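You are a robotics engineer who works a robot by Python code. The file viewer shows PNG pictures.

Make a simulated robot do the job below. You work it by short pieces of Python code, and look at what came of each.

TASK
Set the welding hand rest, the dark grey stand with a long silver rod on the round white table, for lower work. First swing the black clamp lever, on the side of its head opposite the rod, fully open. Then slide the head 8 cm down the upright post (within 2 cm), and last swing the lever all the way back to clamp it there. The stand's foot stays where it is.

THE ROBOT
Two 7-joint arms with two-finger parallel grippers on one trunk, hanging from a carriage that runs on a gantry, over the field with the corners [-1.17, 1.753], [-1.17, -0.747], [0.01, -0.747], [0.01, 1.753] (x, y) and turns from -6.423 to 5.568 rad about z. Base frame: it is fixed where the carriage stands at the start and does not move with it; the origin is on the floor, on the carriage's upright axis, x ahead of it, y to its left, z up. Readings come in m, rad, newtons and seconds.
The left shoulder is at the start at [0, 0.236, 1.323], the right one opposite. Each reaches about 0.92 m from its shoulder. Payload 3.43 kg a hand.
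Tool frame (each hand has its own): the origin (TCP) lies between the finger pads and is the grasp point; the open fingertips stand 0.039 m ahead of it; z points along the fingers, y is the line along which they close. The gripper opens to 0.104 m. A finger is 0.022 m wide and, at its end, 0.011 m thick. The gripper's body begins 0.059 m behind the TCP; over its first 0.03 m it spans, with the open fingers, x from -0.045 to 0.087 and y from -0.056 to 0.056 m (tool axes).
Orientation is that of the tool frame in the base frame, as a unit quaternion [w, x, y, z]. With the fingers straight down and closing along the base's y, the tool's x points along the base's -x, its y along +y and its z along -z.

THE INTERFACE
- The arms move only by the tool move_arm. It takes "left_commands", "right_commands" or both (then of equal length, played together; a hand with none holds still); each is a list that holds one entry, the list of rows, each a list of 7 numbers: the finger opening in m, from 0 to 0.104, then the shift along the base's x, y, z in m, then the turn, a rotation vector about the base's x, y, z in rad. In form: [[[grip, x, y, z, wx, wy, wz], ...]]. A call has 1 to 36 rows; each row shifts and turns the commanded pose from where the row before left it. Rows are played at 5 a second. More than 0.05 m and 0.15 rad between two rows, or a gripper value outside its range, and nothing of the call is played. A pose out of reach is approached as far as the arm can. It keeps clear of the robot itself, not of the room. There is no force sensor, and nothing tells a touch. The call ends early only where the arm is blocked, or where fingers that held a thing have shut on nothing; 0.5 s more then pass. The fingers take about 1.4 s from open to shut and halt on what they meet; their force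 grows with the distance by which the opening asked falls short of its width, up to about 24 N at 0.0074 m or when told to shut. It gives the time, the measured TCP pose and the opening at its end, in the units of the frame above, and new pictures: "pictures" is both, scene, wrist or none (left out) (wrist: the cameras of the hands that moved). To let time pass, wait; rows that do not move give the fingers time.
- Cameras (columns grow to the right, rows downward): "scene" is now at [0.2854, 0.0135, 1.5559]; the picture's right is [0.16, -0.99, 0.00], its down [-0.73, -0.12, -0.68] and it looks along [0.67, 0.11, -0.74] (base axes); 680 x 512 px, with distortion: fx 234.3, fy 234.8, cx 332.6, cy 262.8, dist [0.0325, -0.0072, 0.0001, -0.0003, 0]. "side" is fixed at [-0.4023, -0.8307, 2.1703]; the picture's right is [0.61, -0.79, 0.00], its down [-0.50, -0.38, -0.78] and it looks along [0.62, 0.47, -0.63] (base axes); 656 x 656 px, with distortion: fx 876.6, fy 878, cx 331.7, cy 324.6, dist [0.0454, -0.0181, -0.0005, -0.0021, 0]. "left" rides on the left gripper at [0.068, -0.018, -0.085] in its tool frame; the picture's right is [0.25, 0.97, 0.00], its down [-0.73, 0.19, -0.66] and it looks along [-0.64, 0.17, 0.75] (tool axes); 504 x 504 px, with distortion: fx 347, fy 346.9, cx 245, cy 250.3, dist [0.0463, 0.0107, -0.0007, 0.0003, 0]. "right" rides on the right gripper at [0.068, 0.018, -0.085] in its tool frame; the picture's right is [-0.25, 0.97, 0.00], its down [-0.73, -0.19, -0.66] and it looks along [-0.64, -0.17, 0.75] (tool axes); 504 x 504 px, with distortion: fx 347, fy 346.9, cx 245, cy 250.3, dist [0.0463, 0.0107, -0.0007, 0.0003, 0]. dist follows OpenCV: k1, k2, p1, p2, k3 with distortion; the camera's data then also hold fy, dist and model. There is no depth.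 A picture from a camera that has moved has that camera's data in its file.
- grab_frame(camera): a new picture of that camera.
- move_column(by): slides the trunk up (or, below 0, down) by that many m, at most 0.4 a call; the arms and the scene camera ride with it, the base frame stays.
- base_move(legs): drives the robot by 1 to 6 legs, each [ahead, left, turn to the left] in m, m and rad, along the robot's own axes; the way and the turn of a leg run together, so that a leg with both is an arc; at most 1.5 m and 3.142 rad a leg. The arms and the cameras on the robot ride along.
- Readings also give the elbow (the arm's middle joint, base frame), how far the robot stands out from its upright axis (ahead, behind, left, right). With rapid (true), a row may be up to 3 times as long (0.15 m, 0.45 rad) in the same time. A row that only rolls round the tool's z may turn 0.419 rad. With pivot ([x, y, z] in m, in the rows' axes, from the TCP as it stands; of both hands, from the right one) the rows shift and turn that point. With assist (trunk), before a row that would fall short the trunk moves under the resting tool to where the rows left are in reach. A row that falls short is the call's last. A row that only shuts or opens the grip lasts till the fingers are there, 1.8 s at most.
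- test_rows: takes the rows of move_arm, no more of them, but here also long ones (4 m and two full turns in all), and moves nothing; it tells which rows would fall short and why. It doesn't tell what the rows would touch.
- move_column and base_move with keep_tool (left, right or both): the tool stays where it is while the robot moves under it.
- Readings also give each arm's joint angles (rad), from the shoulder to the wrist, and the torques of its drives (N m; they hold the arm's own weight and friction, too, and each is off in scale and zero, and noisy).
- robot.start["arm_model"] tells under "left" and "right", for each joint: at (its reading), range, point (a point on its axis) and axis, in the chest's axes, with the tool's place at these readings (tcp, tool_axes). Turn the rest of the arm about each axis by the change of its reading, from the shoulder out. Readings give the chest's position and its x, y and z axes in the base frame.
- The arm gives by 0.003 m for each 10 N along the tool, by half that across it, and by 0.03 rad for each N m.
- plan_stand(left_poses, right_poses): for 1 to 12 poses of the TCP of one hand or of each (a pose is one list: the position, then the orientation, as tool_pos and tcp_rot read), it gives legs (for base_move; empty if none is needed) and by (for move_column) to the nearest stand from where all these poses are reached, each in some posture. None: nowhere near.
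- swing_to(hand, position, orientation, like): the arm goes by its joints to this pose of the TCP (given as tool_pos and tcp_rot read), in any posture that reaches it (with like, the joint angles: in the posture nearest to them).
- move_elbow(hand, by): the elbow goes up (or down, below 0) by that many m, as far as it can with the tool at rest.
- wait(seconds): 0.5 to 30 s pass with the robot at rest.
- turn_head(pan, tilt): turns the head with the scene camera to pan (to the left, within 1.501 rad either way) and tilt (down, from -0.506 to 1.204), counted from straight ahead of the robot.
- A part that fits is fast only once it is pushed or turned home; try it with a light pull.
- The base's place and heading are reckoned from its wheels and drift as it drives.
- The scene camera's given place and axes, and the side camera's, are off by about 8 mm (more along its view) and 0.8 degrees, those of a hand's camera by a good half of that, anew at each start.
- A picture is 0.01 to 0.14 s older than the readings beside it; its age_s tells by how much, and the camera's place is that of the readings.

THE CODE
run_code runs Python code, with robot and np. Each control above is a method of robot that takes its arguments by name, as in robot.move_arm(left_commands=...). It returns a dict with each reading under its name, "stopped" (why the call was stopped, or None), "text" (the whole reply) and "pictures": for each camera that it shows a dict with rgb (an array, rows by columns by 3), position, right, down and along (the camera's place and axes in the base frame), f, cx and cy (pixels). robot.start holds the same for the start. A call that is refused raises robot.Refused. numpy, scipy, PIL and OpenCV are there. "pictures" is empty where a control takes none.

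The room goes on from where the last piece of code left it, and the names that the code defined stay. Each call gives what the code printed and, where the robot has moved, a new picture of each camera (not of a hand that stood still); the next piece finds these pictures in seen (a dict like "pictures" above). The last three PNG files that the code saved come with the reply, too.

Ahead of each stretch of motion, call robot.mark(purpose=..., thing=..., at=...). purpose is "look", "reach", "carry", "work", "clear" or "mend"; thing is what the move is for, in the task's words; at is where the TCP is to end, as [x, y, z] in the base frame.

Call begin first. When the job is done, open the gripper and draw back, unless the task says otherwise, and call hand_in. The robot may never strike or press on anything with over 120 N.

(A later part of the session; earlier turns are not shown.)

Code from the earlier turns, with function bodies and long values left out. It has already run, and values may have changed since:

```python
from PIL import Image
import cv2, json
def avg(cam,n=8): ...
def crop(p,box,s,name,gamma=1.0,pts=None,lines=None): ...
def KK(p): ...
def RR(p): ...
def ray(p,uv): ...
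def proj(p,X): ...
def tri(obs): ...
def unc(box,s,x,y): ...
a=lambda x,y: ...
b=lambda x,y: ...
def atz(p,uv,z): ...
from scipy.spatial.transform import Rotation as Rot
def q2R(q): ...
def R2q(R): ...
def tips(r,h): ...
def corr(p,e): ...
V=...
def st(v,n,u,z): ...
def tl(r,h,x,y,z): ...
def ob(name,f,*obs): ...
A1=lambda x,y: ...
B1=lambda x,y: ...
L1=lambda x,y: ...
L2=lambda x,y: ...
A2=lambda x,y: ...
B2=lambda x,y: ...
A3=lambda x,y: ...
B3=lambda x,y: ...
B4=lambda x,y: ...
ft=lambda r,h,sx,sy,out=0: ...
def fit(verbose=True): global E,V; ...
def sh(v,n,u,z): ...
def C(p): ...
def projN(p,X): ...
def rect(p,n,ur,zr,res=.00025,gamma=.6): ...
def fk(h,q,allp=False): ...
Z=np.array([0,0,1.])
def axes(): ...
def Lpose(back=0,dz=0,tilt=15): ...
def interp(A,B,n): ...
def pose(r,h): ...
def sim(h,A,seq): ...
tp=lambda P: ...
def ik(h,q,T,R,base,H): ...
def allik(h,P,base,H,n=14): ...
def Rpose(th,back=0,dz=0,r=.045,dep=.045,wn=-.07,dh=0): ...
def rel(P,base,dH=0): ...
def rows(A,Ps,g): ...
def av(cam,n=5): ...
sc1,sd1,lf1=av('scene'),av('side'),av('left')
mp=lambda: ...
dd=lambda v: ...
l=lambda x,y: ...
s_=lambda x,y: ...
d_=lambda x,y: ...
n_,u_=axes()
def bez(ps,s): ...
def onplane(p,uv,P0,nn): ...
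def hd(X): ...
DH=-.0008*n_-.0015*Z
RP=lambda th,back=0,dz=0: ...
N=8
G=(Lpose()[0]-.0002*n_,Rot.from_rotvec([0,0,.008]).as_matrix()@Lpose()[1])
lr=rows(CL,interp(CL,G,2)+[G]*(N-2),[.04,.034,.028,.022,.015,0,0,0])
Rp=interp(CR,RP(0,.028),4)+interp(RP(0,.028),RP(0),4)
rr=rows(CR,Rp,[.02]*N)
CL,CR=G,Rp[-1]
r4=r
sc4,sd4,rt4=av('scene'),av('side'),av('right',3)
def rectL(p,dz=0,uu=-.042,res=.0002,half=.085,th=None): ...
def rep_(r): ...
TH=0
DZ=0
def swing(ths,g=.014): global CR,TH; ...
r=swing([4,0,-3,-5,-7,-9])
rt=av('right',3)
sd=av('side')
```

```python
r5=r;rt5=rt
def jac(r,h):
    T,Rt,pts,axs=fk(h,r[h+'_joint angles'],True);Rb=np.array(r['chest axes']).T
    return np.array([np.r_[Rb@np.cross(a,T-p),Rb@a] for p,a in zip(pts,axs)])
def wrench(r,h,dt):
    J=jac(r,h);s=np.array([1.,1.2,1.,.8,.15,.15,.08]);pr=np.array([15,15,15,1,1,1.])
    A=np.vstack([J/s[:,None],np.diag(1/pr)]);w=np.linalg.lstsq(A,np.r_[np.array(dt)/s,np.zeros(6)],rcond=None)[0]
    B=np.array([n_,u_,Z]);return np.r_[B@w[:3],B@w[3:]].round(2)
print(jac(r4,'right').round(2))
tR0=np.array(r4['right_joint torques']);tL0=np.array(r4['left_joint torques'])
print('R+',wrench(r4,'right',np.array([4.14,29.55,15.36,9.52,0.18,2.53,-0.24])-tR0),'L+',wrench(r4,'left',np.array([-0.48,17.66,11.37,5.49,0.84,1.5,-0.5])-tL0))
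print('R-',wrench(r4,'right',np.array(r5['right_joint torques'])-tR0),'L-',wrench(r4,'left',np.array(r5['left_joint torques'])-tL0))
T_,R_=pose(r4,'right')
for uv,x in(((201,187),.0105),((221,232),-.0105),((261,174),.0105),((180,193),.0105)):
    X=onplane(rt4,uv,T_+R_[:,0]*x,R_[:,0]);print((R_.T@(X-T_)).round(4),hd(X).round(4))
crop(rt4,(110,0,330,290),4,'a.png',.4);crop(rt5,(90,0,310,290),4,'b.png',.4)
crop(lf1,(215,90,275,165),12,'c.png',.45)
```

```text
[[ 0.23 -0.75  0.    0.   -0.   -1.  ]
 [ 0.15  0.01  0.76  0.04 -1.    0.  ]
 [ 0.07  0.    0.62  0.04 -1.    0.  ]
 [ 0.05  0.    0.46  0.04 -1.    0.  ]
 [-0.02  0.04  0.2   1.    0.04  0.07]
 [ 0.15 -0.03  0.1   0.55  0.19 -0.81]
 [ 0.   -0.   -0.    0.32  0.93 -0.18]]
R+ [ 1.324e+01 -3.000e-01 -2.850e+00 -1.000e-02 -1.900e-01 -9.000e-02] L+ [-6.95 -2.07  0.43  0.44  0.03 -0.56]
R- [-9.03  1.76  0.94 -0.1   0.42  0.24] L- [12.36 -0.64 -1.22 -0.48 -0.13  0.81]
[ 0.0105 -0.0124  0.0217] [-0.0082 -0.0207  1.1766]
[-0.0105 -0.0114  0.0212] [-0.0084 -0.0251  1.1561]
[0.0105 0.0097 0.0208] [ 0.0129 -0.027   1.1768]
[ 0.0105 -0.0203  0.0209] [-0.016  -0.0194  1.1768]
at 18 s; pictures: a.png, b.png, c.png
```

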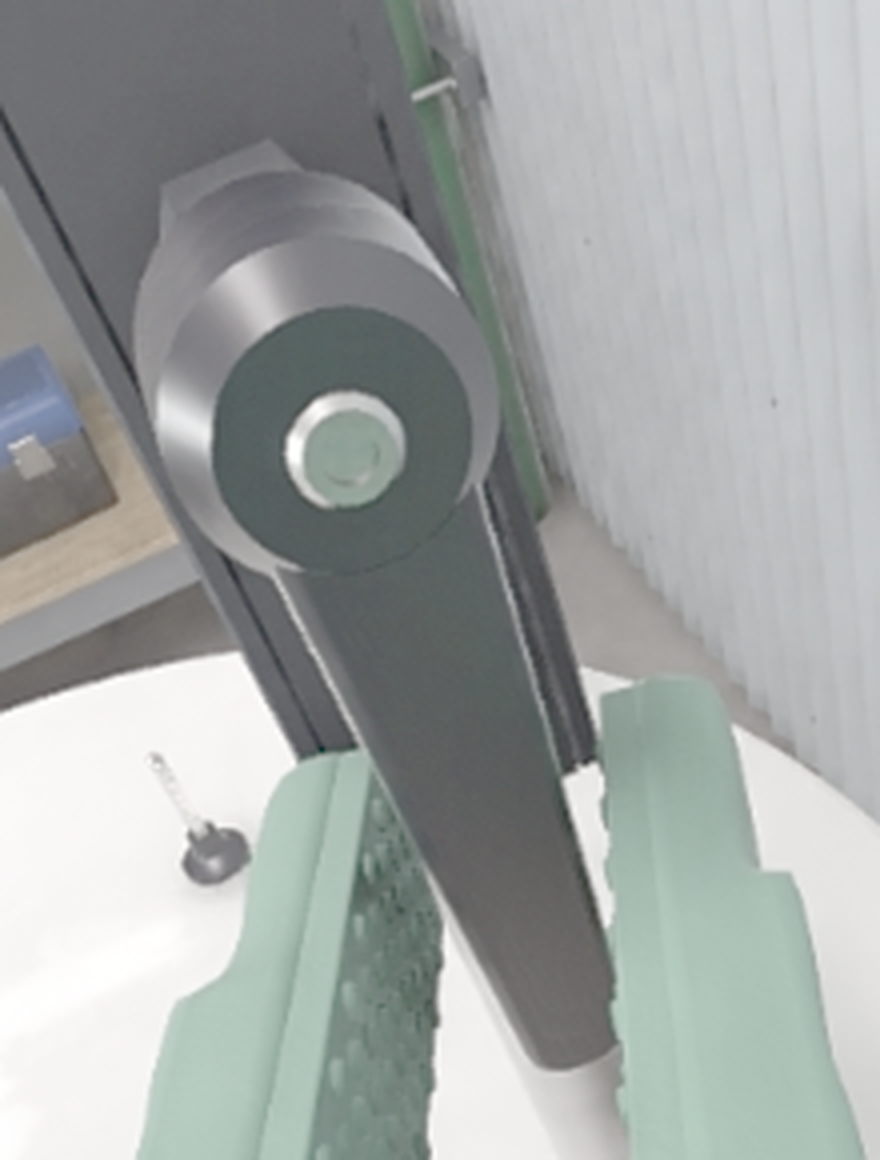

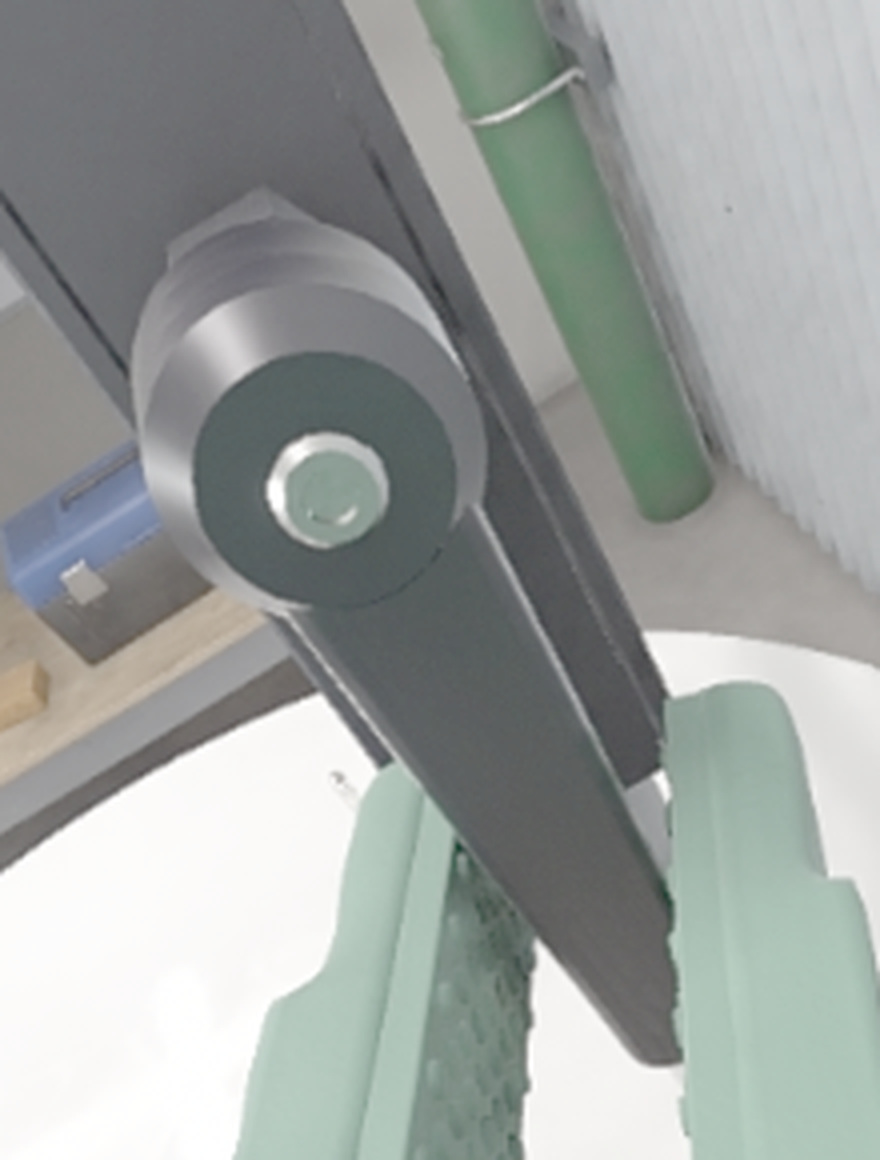

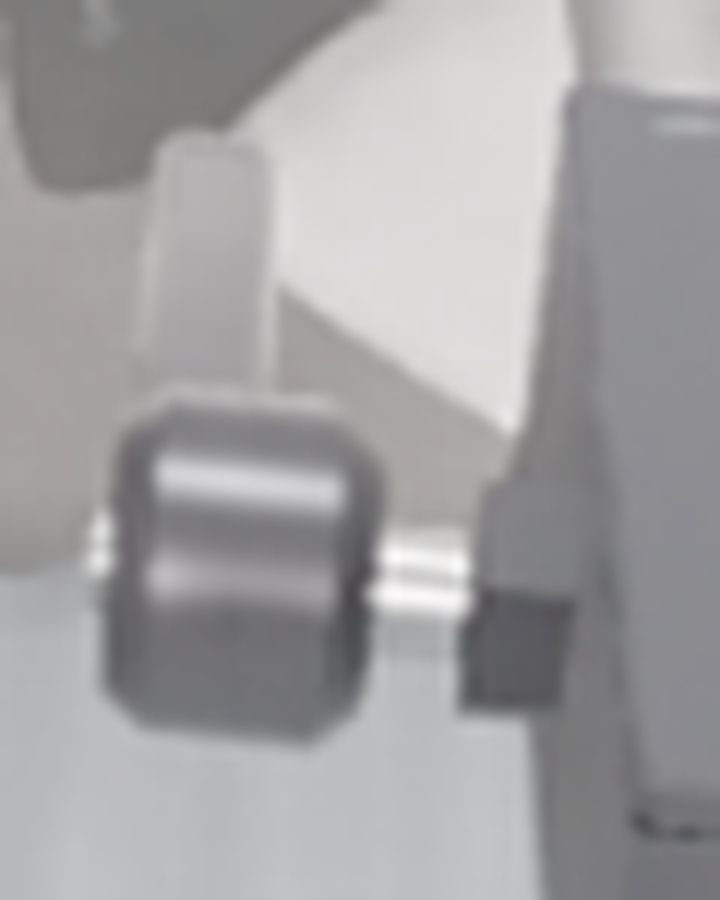

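```python
RP=lambda th,back=0,dz=0:Rpose(th,back,dz,r=.055,dep=.008,wn=-.065-.035*np.sin(np.radians(th))**2,dh=DH)
def outw(P,deg):
    c=sh(V,0,V['hu'],V['hz']+DZ)+DH;Q=Rot.from_rotvec(-n_*np.radians(deg)).as_matrix();return c+Q@(P[0]-c),Q@P[1]
Ps=interp(CR,RP(0),3)+[RP(0)]+[outw(RP(0),d) for d in(1.5,3,4.5,6)]
print(hd(Ps[3][0]),hd(Ps[-1][0]))
robot.mark(purpose='work',thing='black clamp lever',at=[float(x) for x in Ps[-1][0]])
r=robot.move_arm(right_commands=[rows(CR,Ps[:4],[.014]*3+[0])]);CR=Ps[3];TH=0;rep_(r);r6=r;rt6=av('right',3);sc6=av('scene');sd6=av('side')
r=robot.move_arm(right_commands=[rows(CR,Ps[4:],0)]);CR=Ps[-1];rep_(r);r7=r;rt7=av('right',3);sc7=av('scene');sd7=av('side')
for x in(r6,r7):print('R',wrench(x,'right',np.array(x['right_joint torques'])-tR0),'L',wrench(x,'left',np.array(x['left_joint torques'])-tL0))
def multi(ps,box,s,name,gamma=.7,pts=None):
    ims=[]
    for p in ps: crop(C(p),box,s,'/tmp/t.jpg',gamma,pts);ims.append(np.array(Image.open('/tmp/t.jpg')))
    Image.fromarray(np.hstack(ims)).save(name)
multi([sc6,sc7],(250,195,330,330),7,'a.png',pts=mp());multi([sd6,sd7],(310,220,420,420),5,'b.png',pts=mp());multi([rt6,rt7],(80,0,360,380),2,'c.png',.5)
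```

```text
[-0.00280483 -0.04557496  1.1632537 ] [-0.00280483 -0.05108485  1.16472585]
left err mm [-1.2 -0.9 -0.9] rot [-0.001  0.001  0.   ] w 0.0287 tq [4.15, 17.65, 11.24, 5.77, 0.03, 0.14, 0.19]
right err mm [ 1.1 -1.3  1.8] rot [-0.001  0.001  0.005] w 0.0142 tq [1.17, 26.52, 13.8, 8.23, 0.21, 0.68, -0.01]
stopped None t 19.7 chest [0.0047, -0.1205, 1.32]
left err mm [-1.2 -1.  -0.9] rot [-0.001  0.001 -0.003] w 0.0287 tq [6.4, 18.03, 11.05, 6.01, -0.27, -0.13, 0.12]
right err mm [0.3 2.8 1.1] rot [0.004 0.011 0.006] w 0.0142 tq [6.17, 26.82, 15.13, 9.19, 0.31, 0.72, -0.2]
stopped None t 20.8 chest [0.0049, -0.1198, 1.32]
R [ 2.37 -0.64 -4.09  0.03  0.06  0.03] L [ 6.99  2.15 -1.13 -0.32 -0.02  0.16]
R [ 0.63 -8.02 -2.7   0.39 -0.24  0.  ] L [ 7.03  5.48 -0.73 -0.61  0.04  0.07]
at 21 s; pictures: scene, right, side, a.png, b.png, c.png
```

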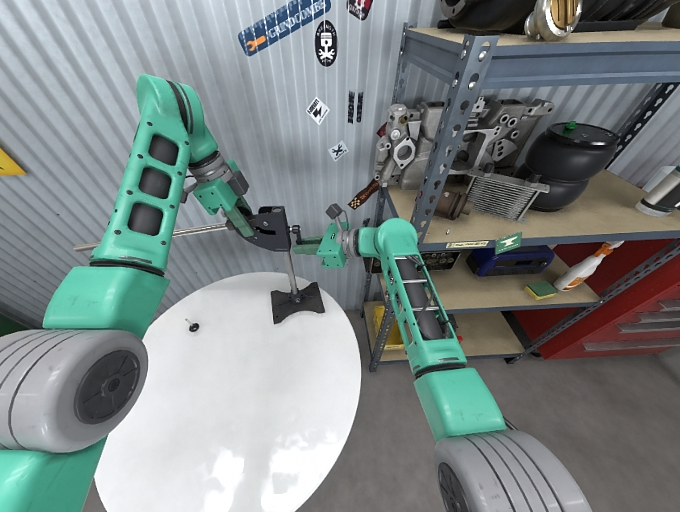

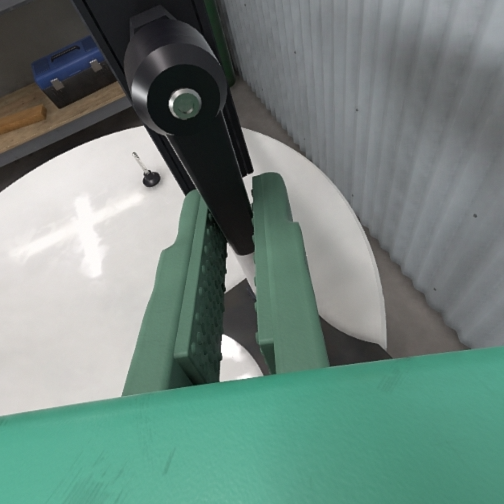

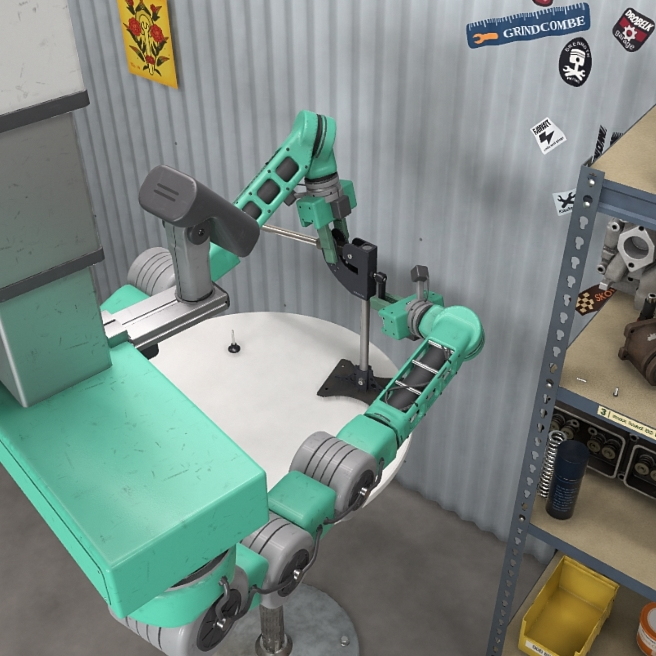

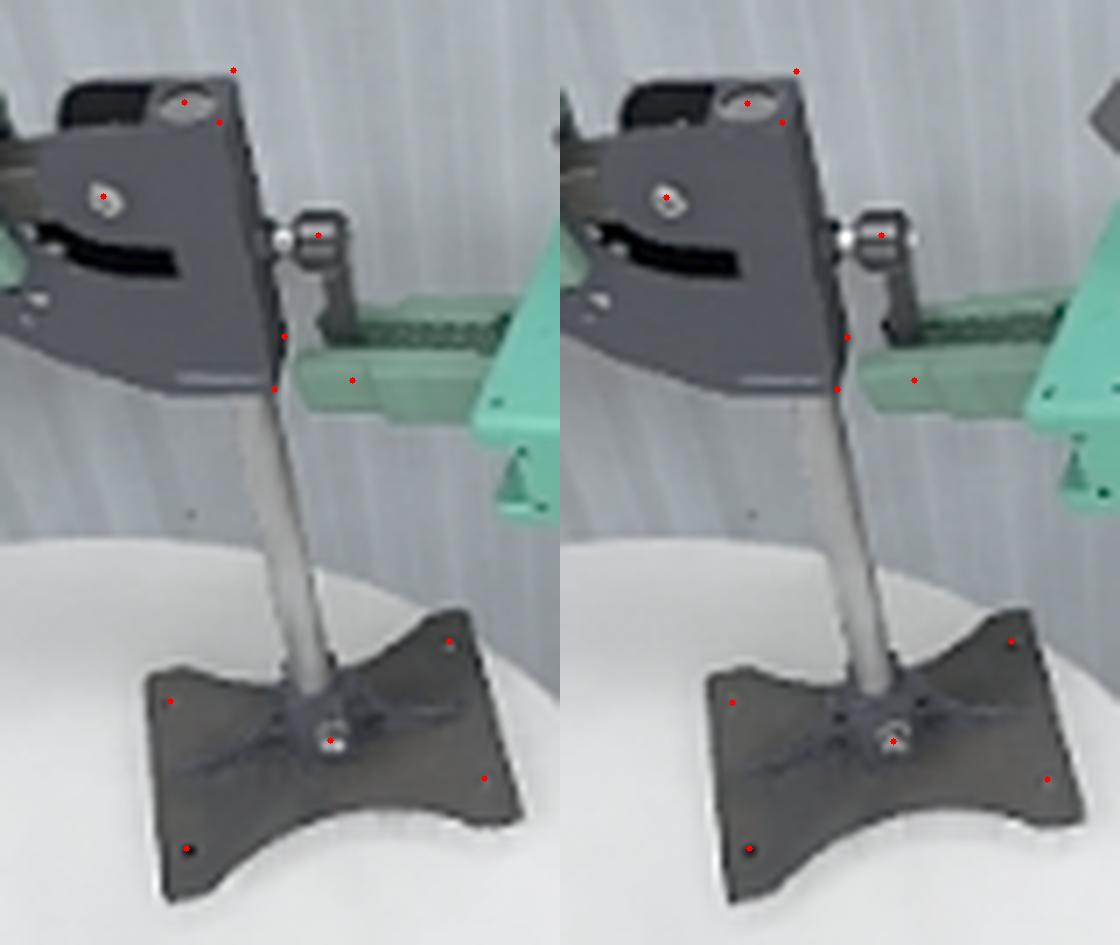

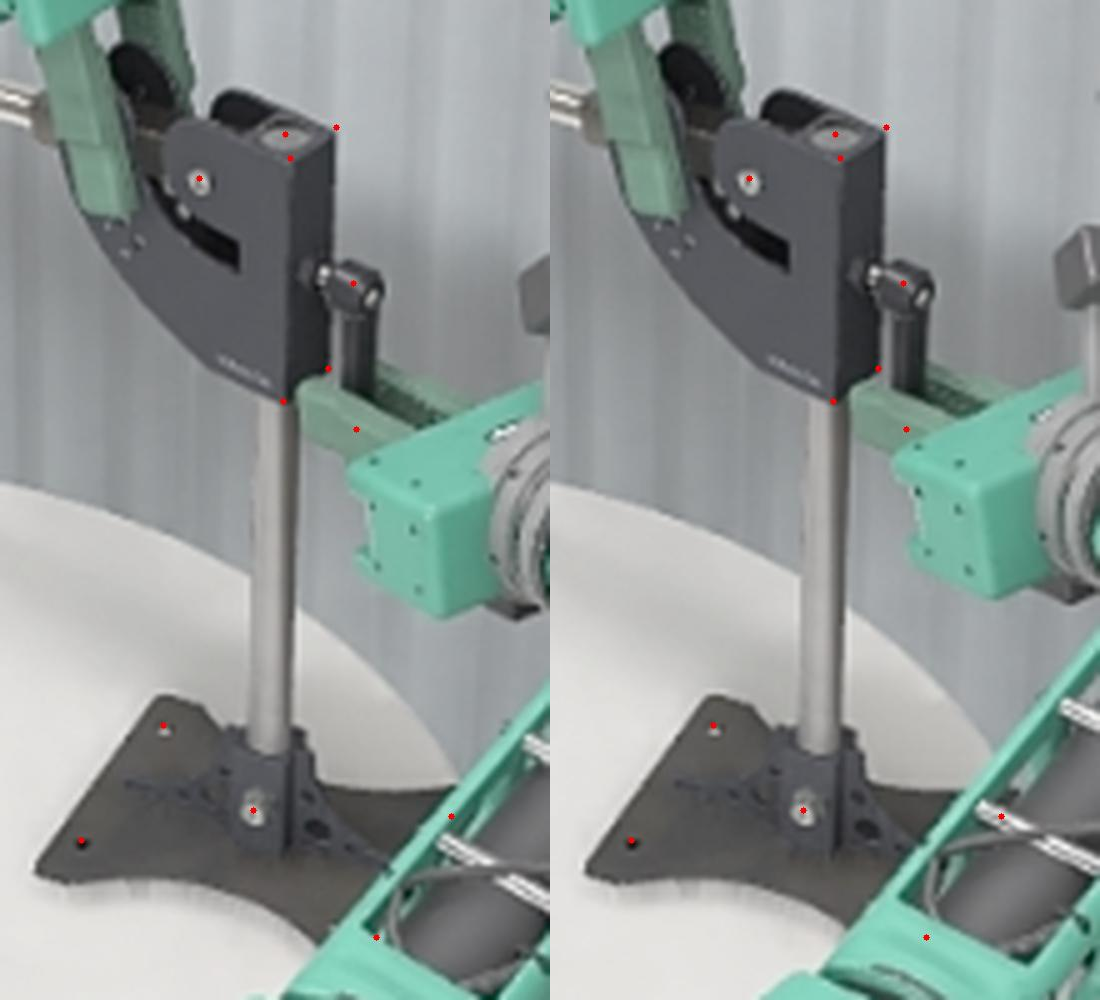

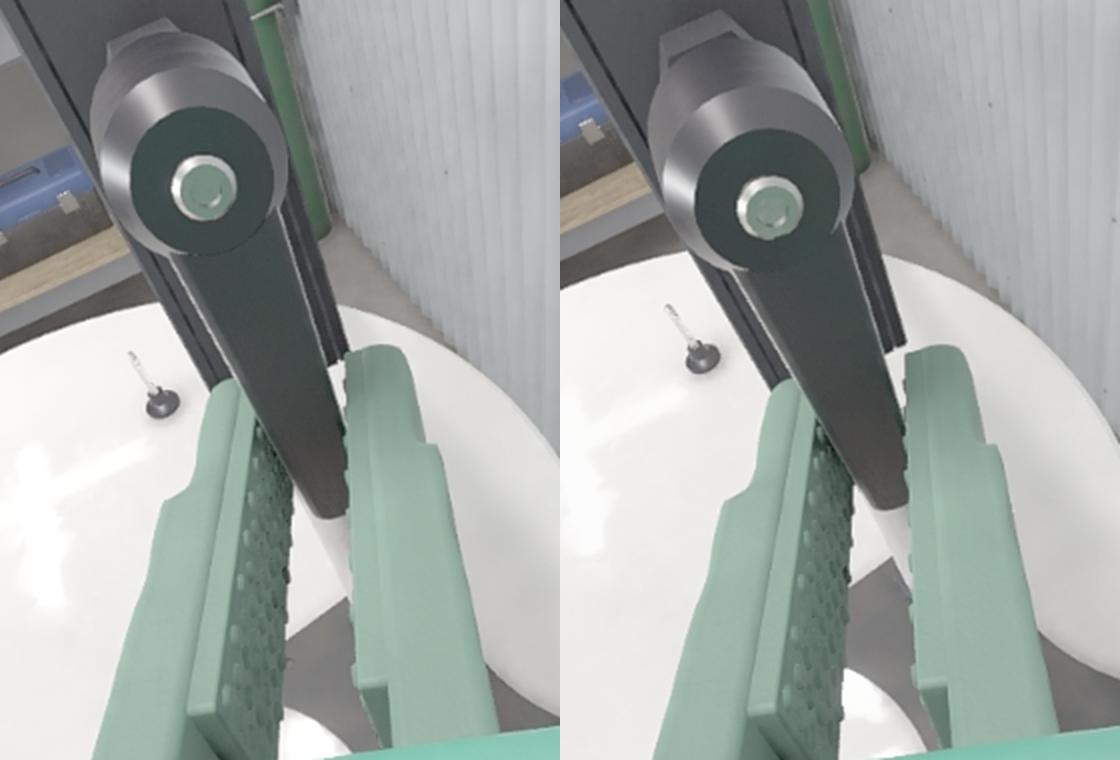

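```python
def RPl(th,lead=0):
    T_,R_=RP(th,0,DZ);return T_,R_@Rot.from_rotvec([0,0,-np.radians(lead)]).as_matrix()
def swing(ths,leads=0,g=0):
    global CR,TH
    Ps=[RPl(t,l_) for t,l_ in zip(ths,np.broadcast_to(leads,len(ths)))]
    r=robot.move_arm(right_commands=[rows(CR,Ps,g)]);CR=Ps[-1];TH=ths[-1];print('theta',TH);rep_(r)
    print('R',wrench(r,'right',np.array(r['right_joint torques'])-tR0),'L',wrench(r,'left',np.array(r['left_joint torques'])-tL0))
    return r
def look():
    global rt,sd,sc
    rt=av('right',3);Image.fromarray(rectL(rt,DZ,th=TH)).save('b.png')
    sd=av('side');sc=av('scene');crop(C(sd),(300,210,450,430),4,'a.png',.7,mp())
print(Rot.from_matrix(RPl(0,10)[1]@RP(0)[1].T).as_rotvec(),Rot.from_matrix(RP(10)[1]@RP(0)[1].T).as_rotvec())
robot.mark(purpose='work',thing='black clamp lever',at=[float(x) for x in RP(10)[0]])
r=swing([0,2,4,6,8,10],[0,2,4,6,8,9]);look()
```

```text
[-0.05603244 -0.1610975   0.0370095 ] [-0.05341803 -0.15996513 -0.00380465]
theta 10
left err mm [-0.2 -0.4 -0.1] rot [-0.001 -0.004  0.025] w 0.0293 tq [2.07, 17.28, 11.31, 5.43, 0.39, 0.81, -0.63]
right err mm [-1.8 -1.4 -0.3] rot [0.003 0.026 0.013] w 0.0194 tq [2.16, 30.31, 16.69, 10.83, 0.42, 1.74, -0.52]
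stopped None t 22.5 chest [0.0044, -0.1205, 1.3199]
R [ 8.38  0.41 -0.74 -0.29 -0.41 -0.05] L [-4.75  1.56 -0.31  0.16 -0.07 -0.67]
at 23 s; pictures: scene, right, side, b.png, a.png
```

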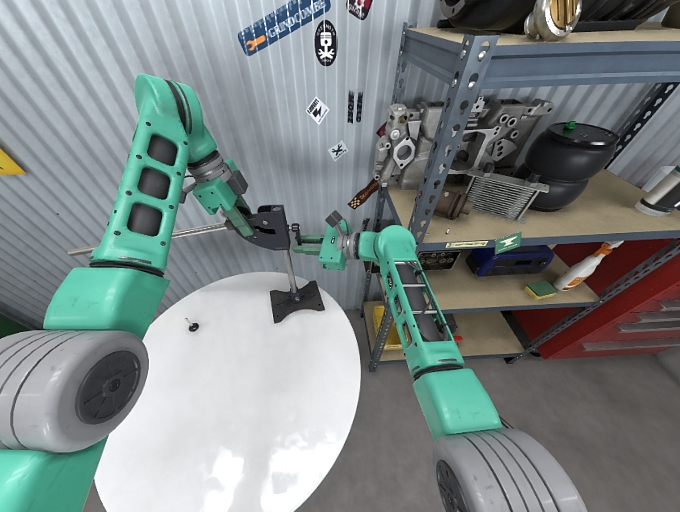

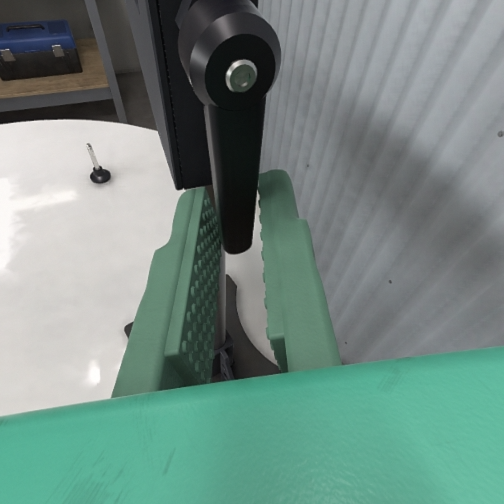

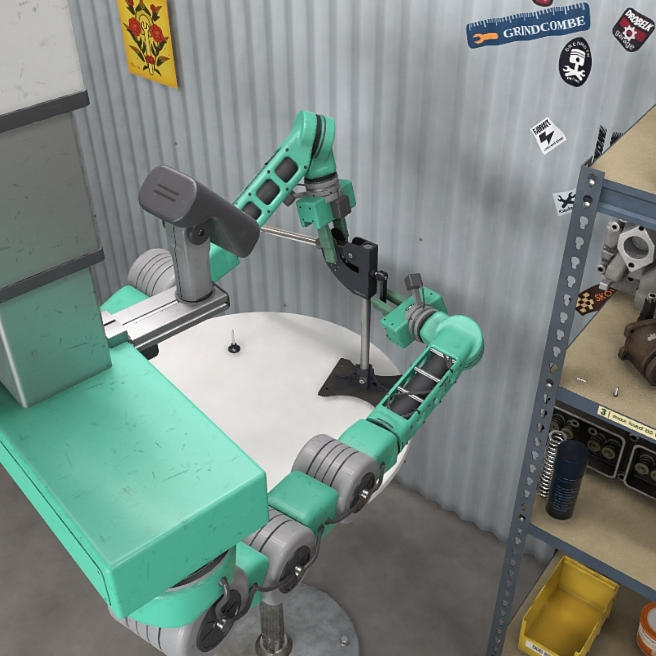

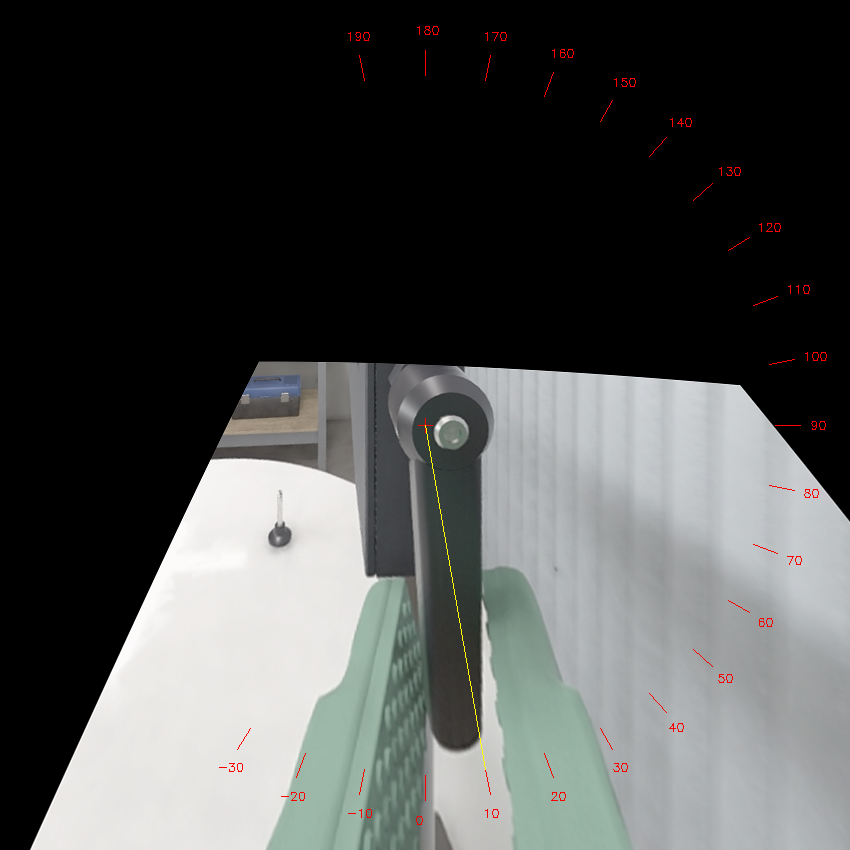

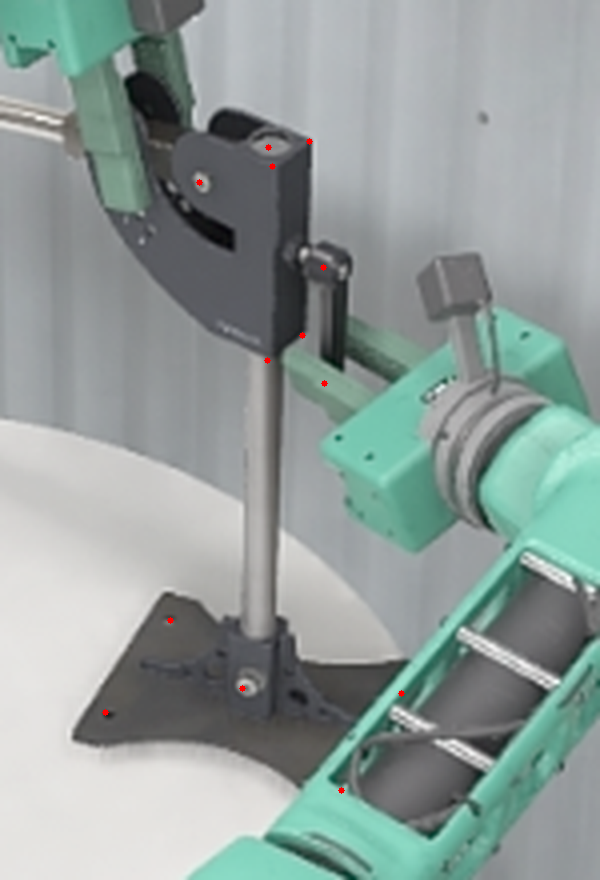

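```python
r8=r;rt8=rt
r=swing([12,14,16],[9,9,9]);look()
```

```text
theta 16
left err mm [-0.1  0.1 -0.1] rot [-0.002 -0.005  0.025] w 0.0296 tq [1.61, 17.4, 11.0, 5.62, 0.62, 1.12, -0.6]
right err mm [-1.9 -0.4 -2.5] rot [0.001 0.027 0.011] w 0.0198 tq [2.71, 30.87, 17.32, 11.28, 0.42, 2.28, -0.54]
stopped None t 23.6 chest [0.0043, -0.1204, 1.32]
R [11.1   0.86 -0.29 -0.31 -0.44 -0.19] L [-5.6   0.88 -0.09  0.07 -0.01 -0.65]
at 24 s; pictures: scene, right, side, b.png, a.png
```

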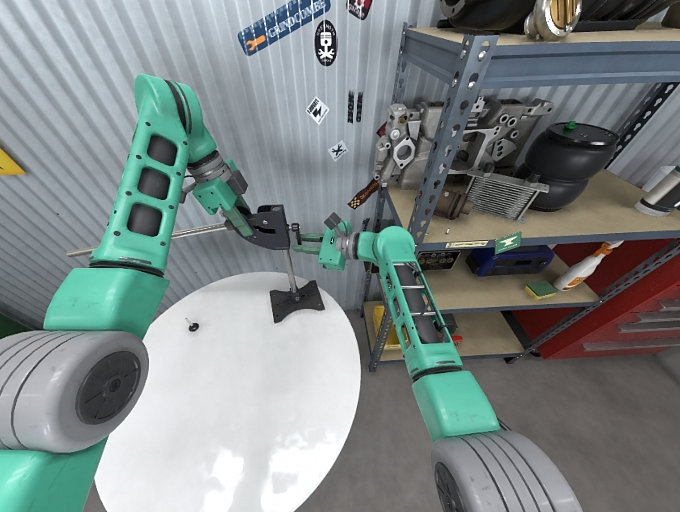

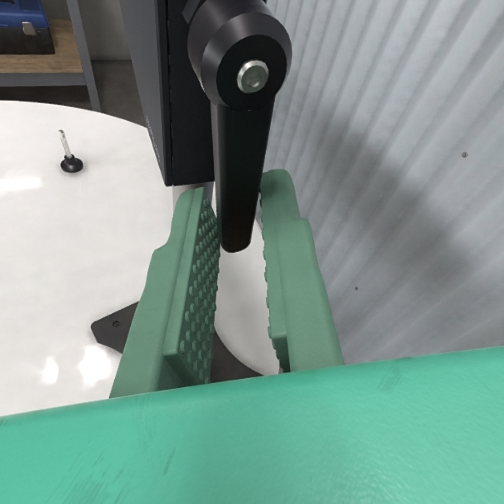

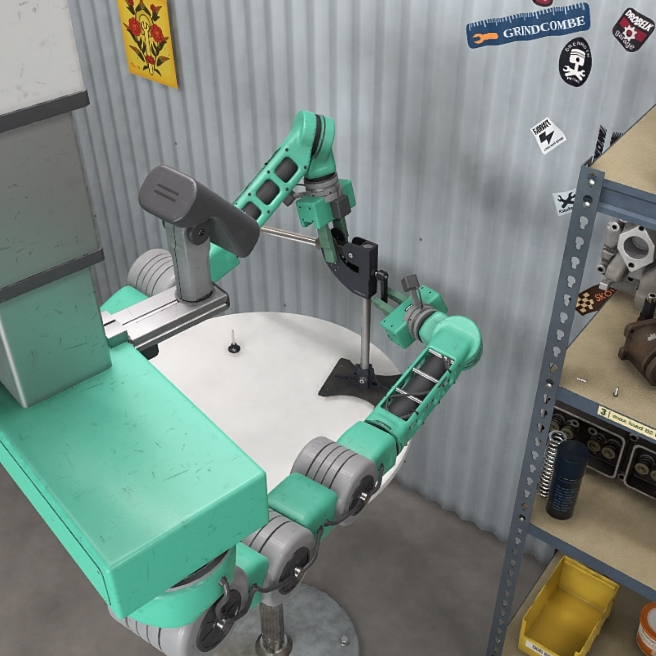

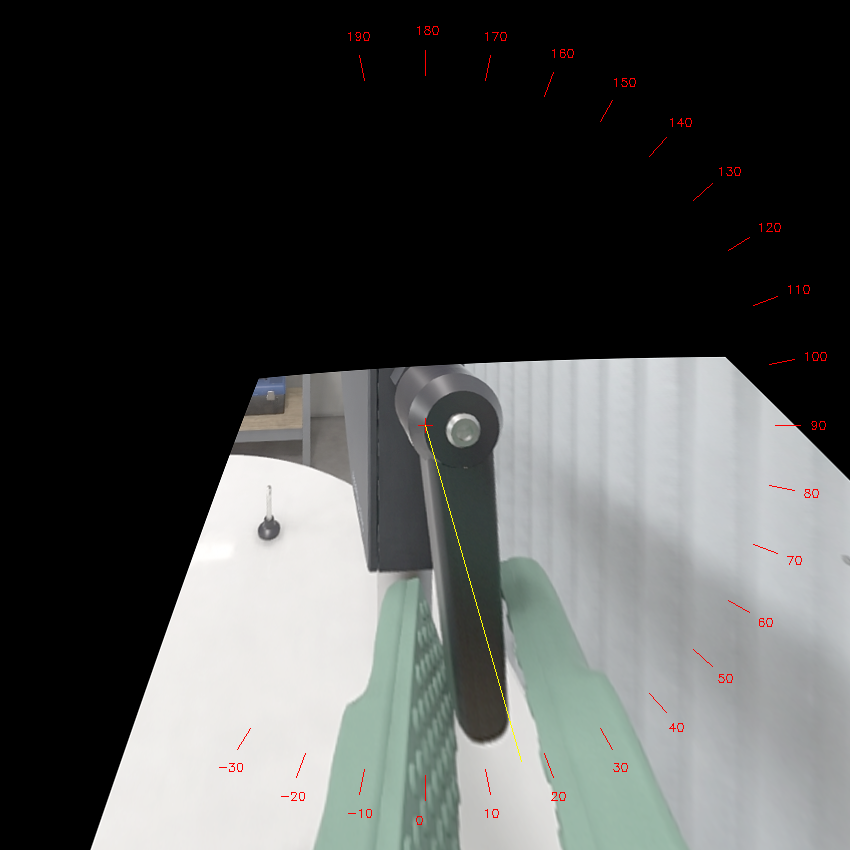

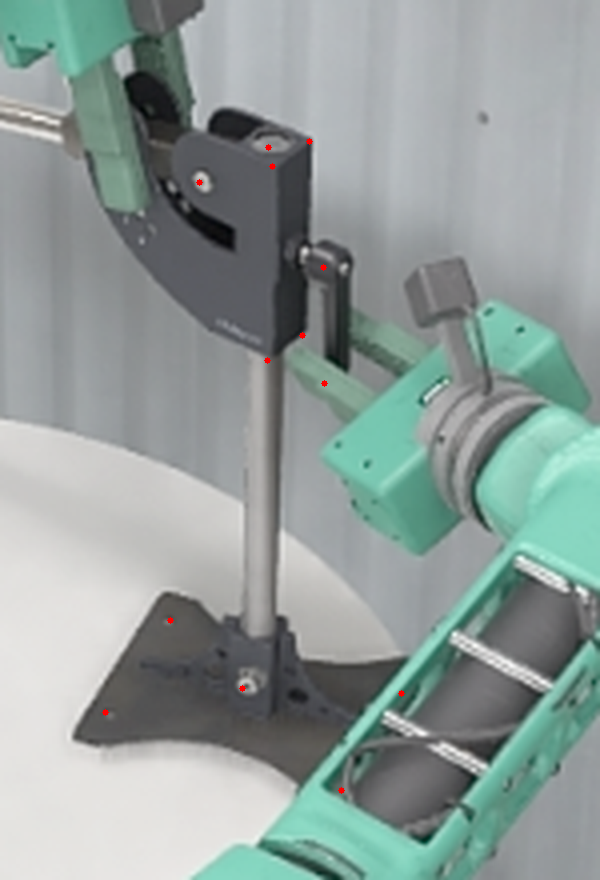

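```python
robot.mark(purpose='work',thing='black clamp lever',at=[float(x) for x in RP(40)[0]])
r=swing(list(range(19,41,3)),np.linspace(9,6,8));look()
```

```text
theta 40
left err mm [-1.3  0.4 -0.5] rot [-0.004 -0.003 -0.009] w 0.029 tq [3.57, 18.39, 10.8, 5.55, -0.04, 0.51, 0.38]
right err mm [ 1.7 -2.4 -0.2] rot [-0.002  0.012 -0.002] w 0.015 tq [-1.45, 30.84, 18.02, 11.82, 1.39, 0.31, -0.28]
stopped None t 25.7 chest [0.0049, -0.1206, 1.32]
R [-2.88  0.84  2.81 -0.24 -0.12  0.03] L [ 5.05  1.41 -0.35 -0.06  0.27  0.28]
at 26 s; pictures: scene, right, side, b.png, a.png
```

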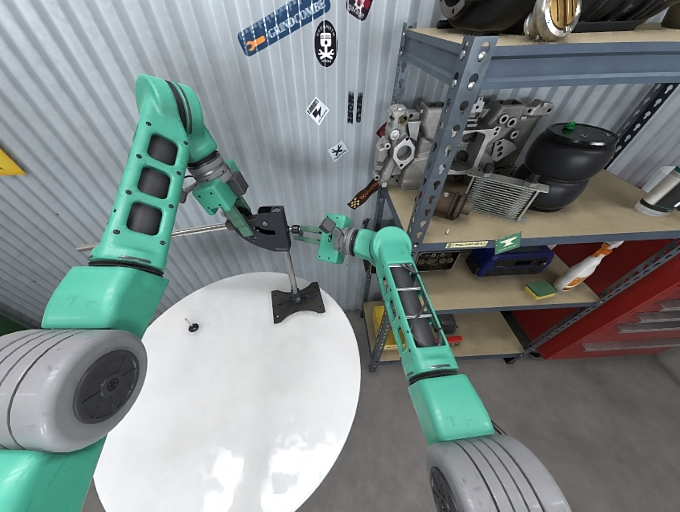

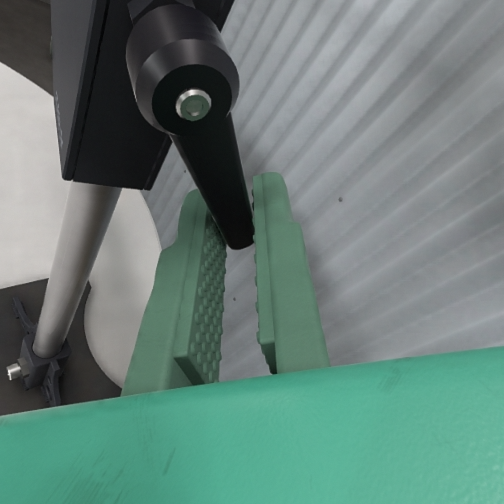

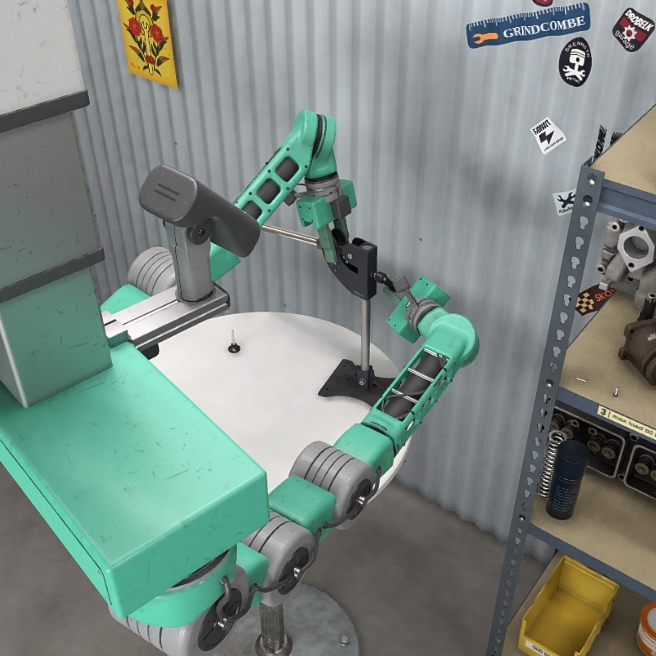

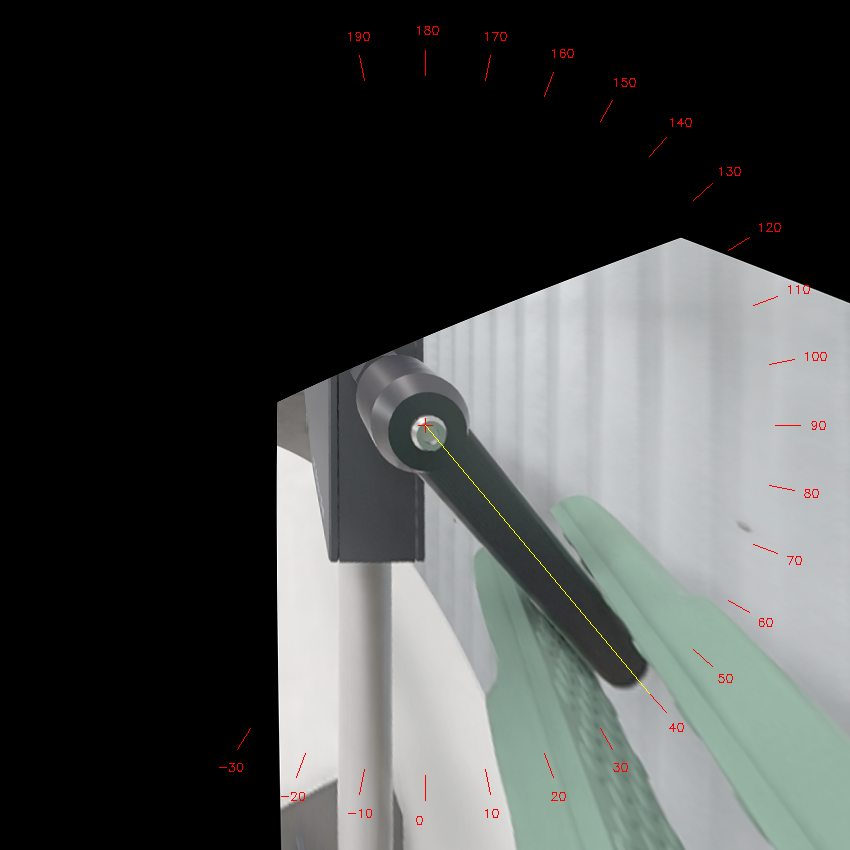

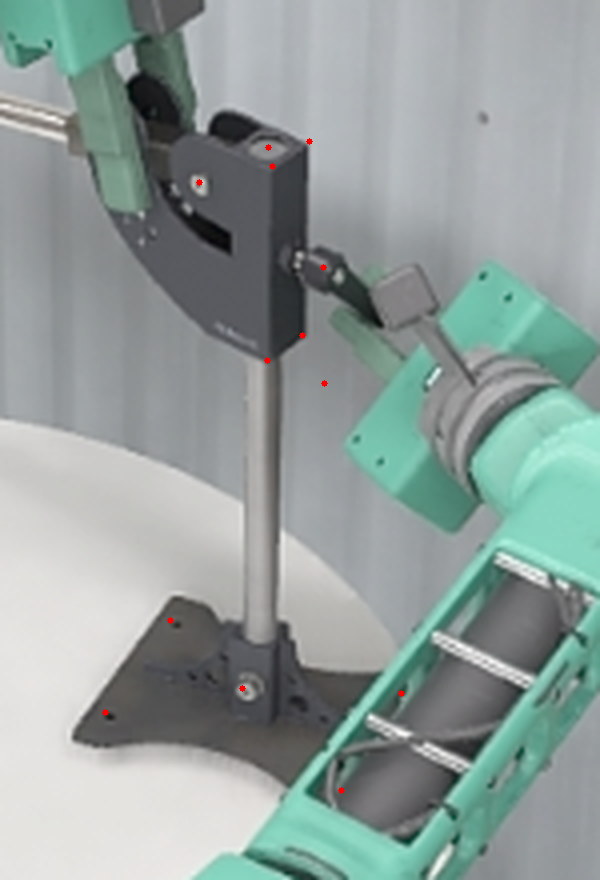

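```python
print(robot.test_rows(right_commands=[rows(CR,[RP(t) for t in range(46,181,6)],0)])['text'])
robot.mark(purpose='work',thing='black clamp lever',at=[float(x) for x in RP(90)[0]])
def loaded(r):
    eL=r['left_tool_pos'][2]-CL[0][2]
    return r['stopped'] or eL>.001 or r['right_joint torques'][6]<-.42
lead=6
for tgt in(58,70,82,93):
    k=int(np.ceil((tgt-TH)/4))
    r=swing(list(np.linspace(TH,tgt,k+1)[1:]),np.linspace(lead,1,k+1)[1:]);lead=1
    if loaded(r): break
look()
```

```text
every row is in reach
theta 58.0
left err mm [-1.2  0.5 -0.6] rot [-0.004  0.    -0.008] w 0.029 tq [3.19, 17.79, 11.42, 5.69, 0.04, 0.46, 0.3]
right err mm [ 2.4 -4.   0.8] rot [-0.007  0.008 -0.004] w 0.0137 tq [-2.41, 30.55, 17.2, 10.85, 1.21, 0.18, -0.05]
stopped None t 27.2 chest [0.005, -0.1207, 1.32]
R [-1.62  2.38  1.95 -0.34  0.23  0.16] L [ 4.55  0.93 -0.6  -0.04  0.04  0.25]
theta 70.0
left err mm [-1.3  0.9 -0.8] rot [-0.004  0.001 -0.005] w 0.029 tq [2.83, 18.82, 12.2, 5.99, 0.09, 0.5, 0.24]
right err mm [ 1.8 -2.7  1.9] rot [-0.004 -0.    -0.003] w 0.013 tq [-2.77, 28.98, 16.8, 11.2, 1.24, 0.14, -0.09]
stopped None t 28.1 chest [0.0048, -0.1207, 1.32]
R [-3.92  2.36  1.08 -0.12  0.03 -0.2 ] L [4.1  0.6  0.83 0.1  0.06 0.19]
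theta 82.0
left err mm [-1.3  0.9 -0.9] rot [-0.004 -0.002 -0.005] w 0.029 tq [2.91, 19.07, 12.45, 6.48, 0.15, 0.54, 0.25]
right err mm [ 1.5 -3.1  1.2] rot [-0.005  0.004 -0.001] w 0.0128 tq [-2.3, 29.35, 16.46, 10.59, 1.15, 0.36, -0.02]
stopped None t 29.1 chest [0.0046, -0.1208, 1.32]
R [-1.14  2.6   0.62 -0.09  0.11 -0.03] L [ 4.07  0.65  1.38  0.03 -0.    0.22]
theta 93.0
left err mm [-0.3  0.7 -0.7] rot [-0.004 -0.002 -0.005] w 0.029 tq [3.5, 19.01, 12.48, 6.33, 0.12, 0.4, 0.23]
right err mm [ 1.7 -2.8  0.4] rot [ 0.004 -0.001 -0.004] w 0.0123 tq [-1.85, 29.32, 16.68, 11.32, 1.04, 0.08, -0.06]
stopped None t 30.1 chest [0.0048, -0.1207, 1.32]
R [-4.14  1.05  1.43 -0.36  0.24 -0.14] L [ 5.15  1.4   1.13 -0.11 -0.    0.19]
at 30 s; pictures: scene, right, side, b.png, a.png
```

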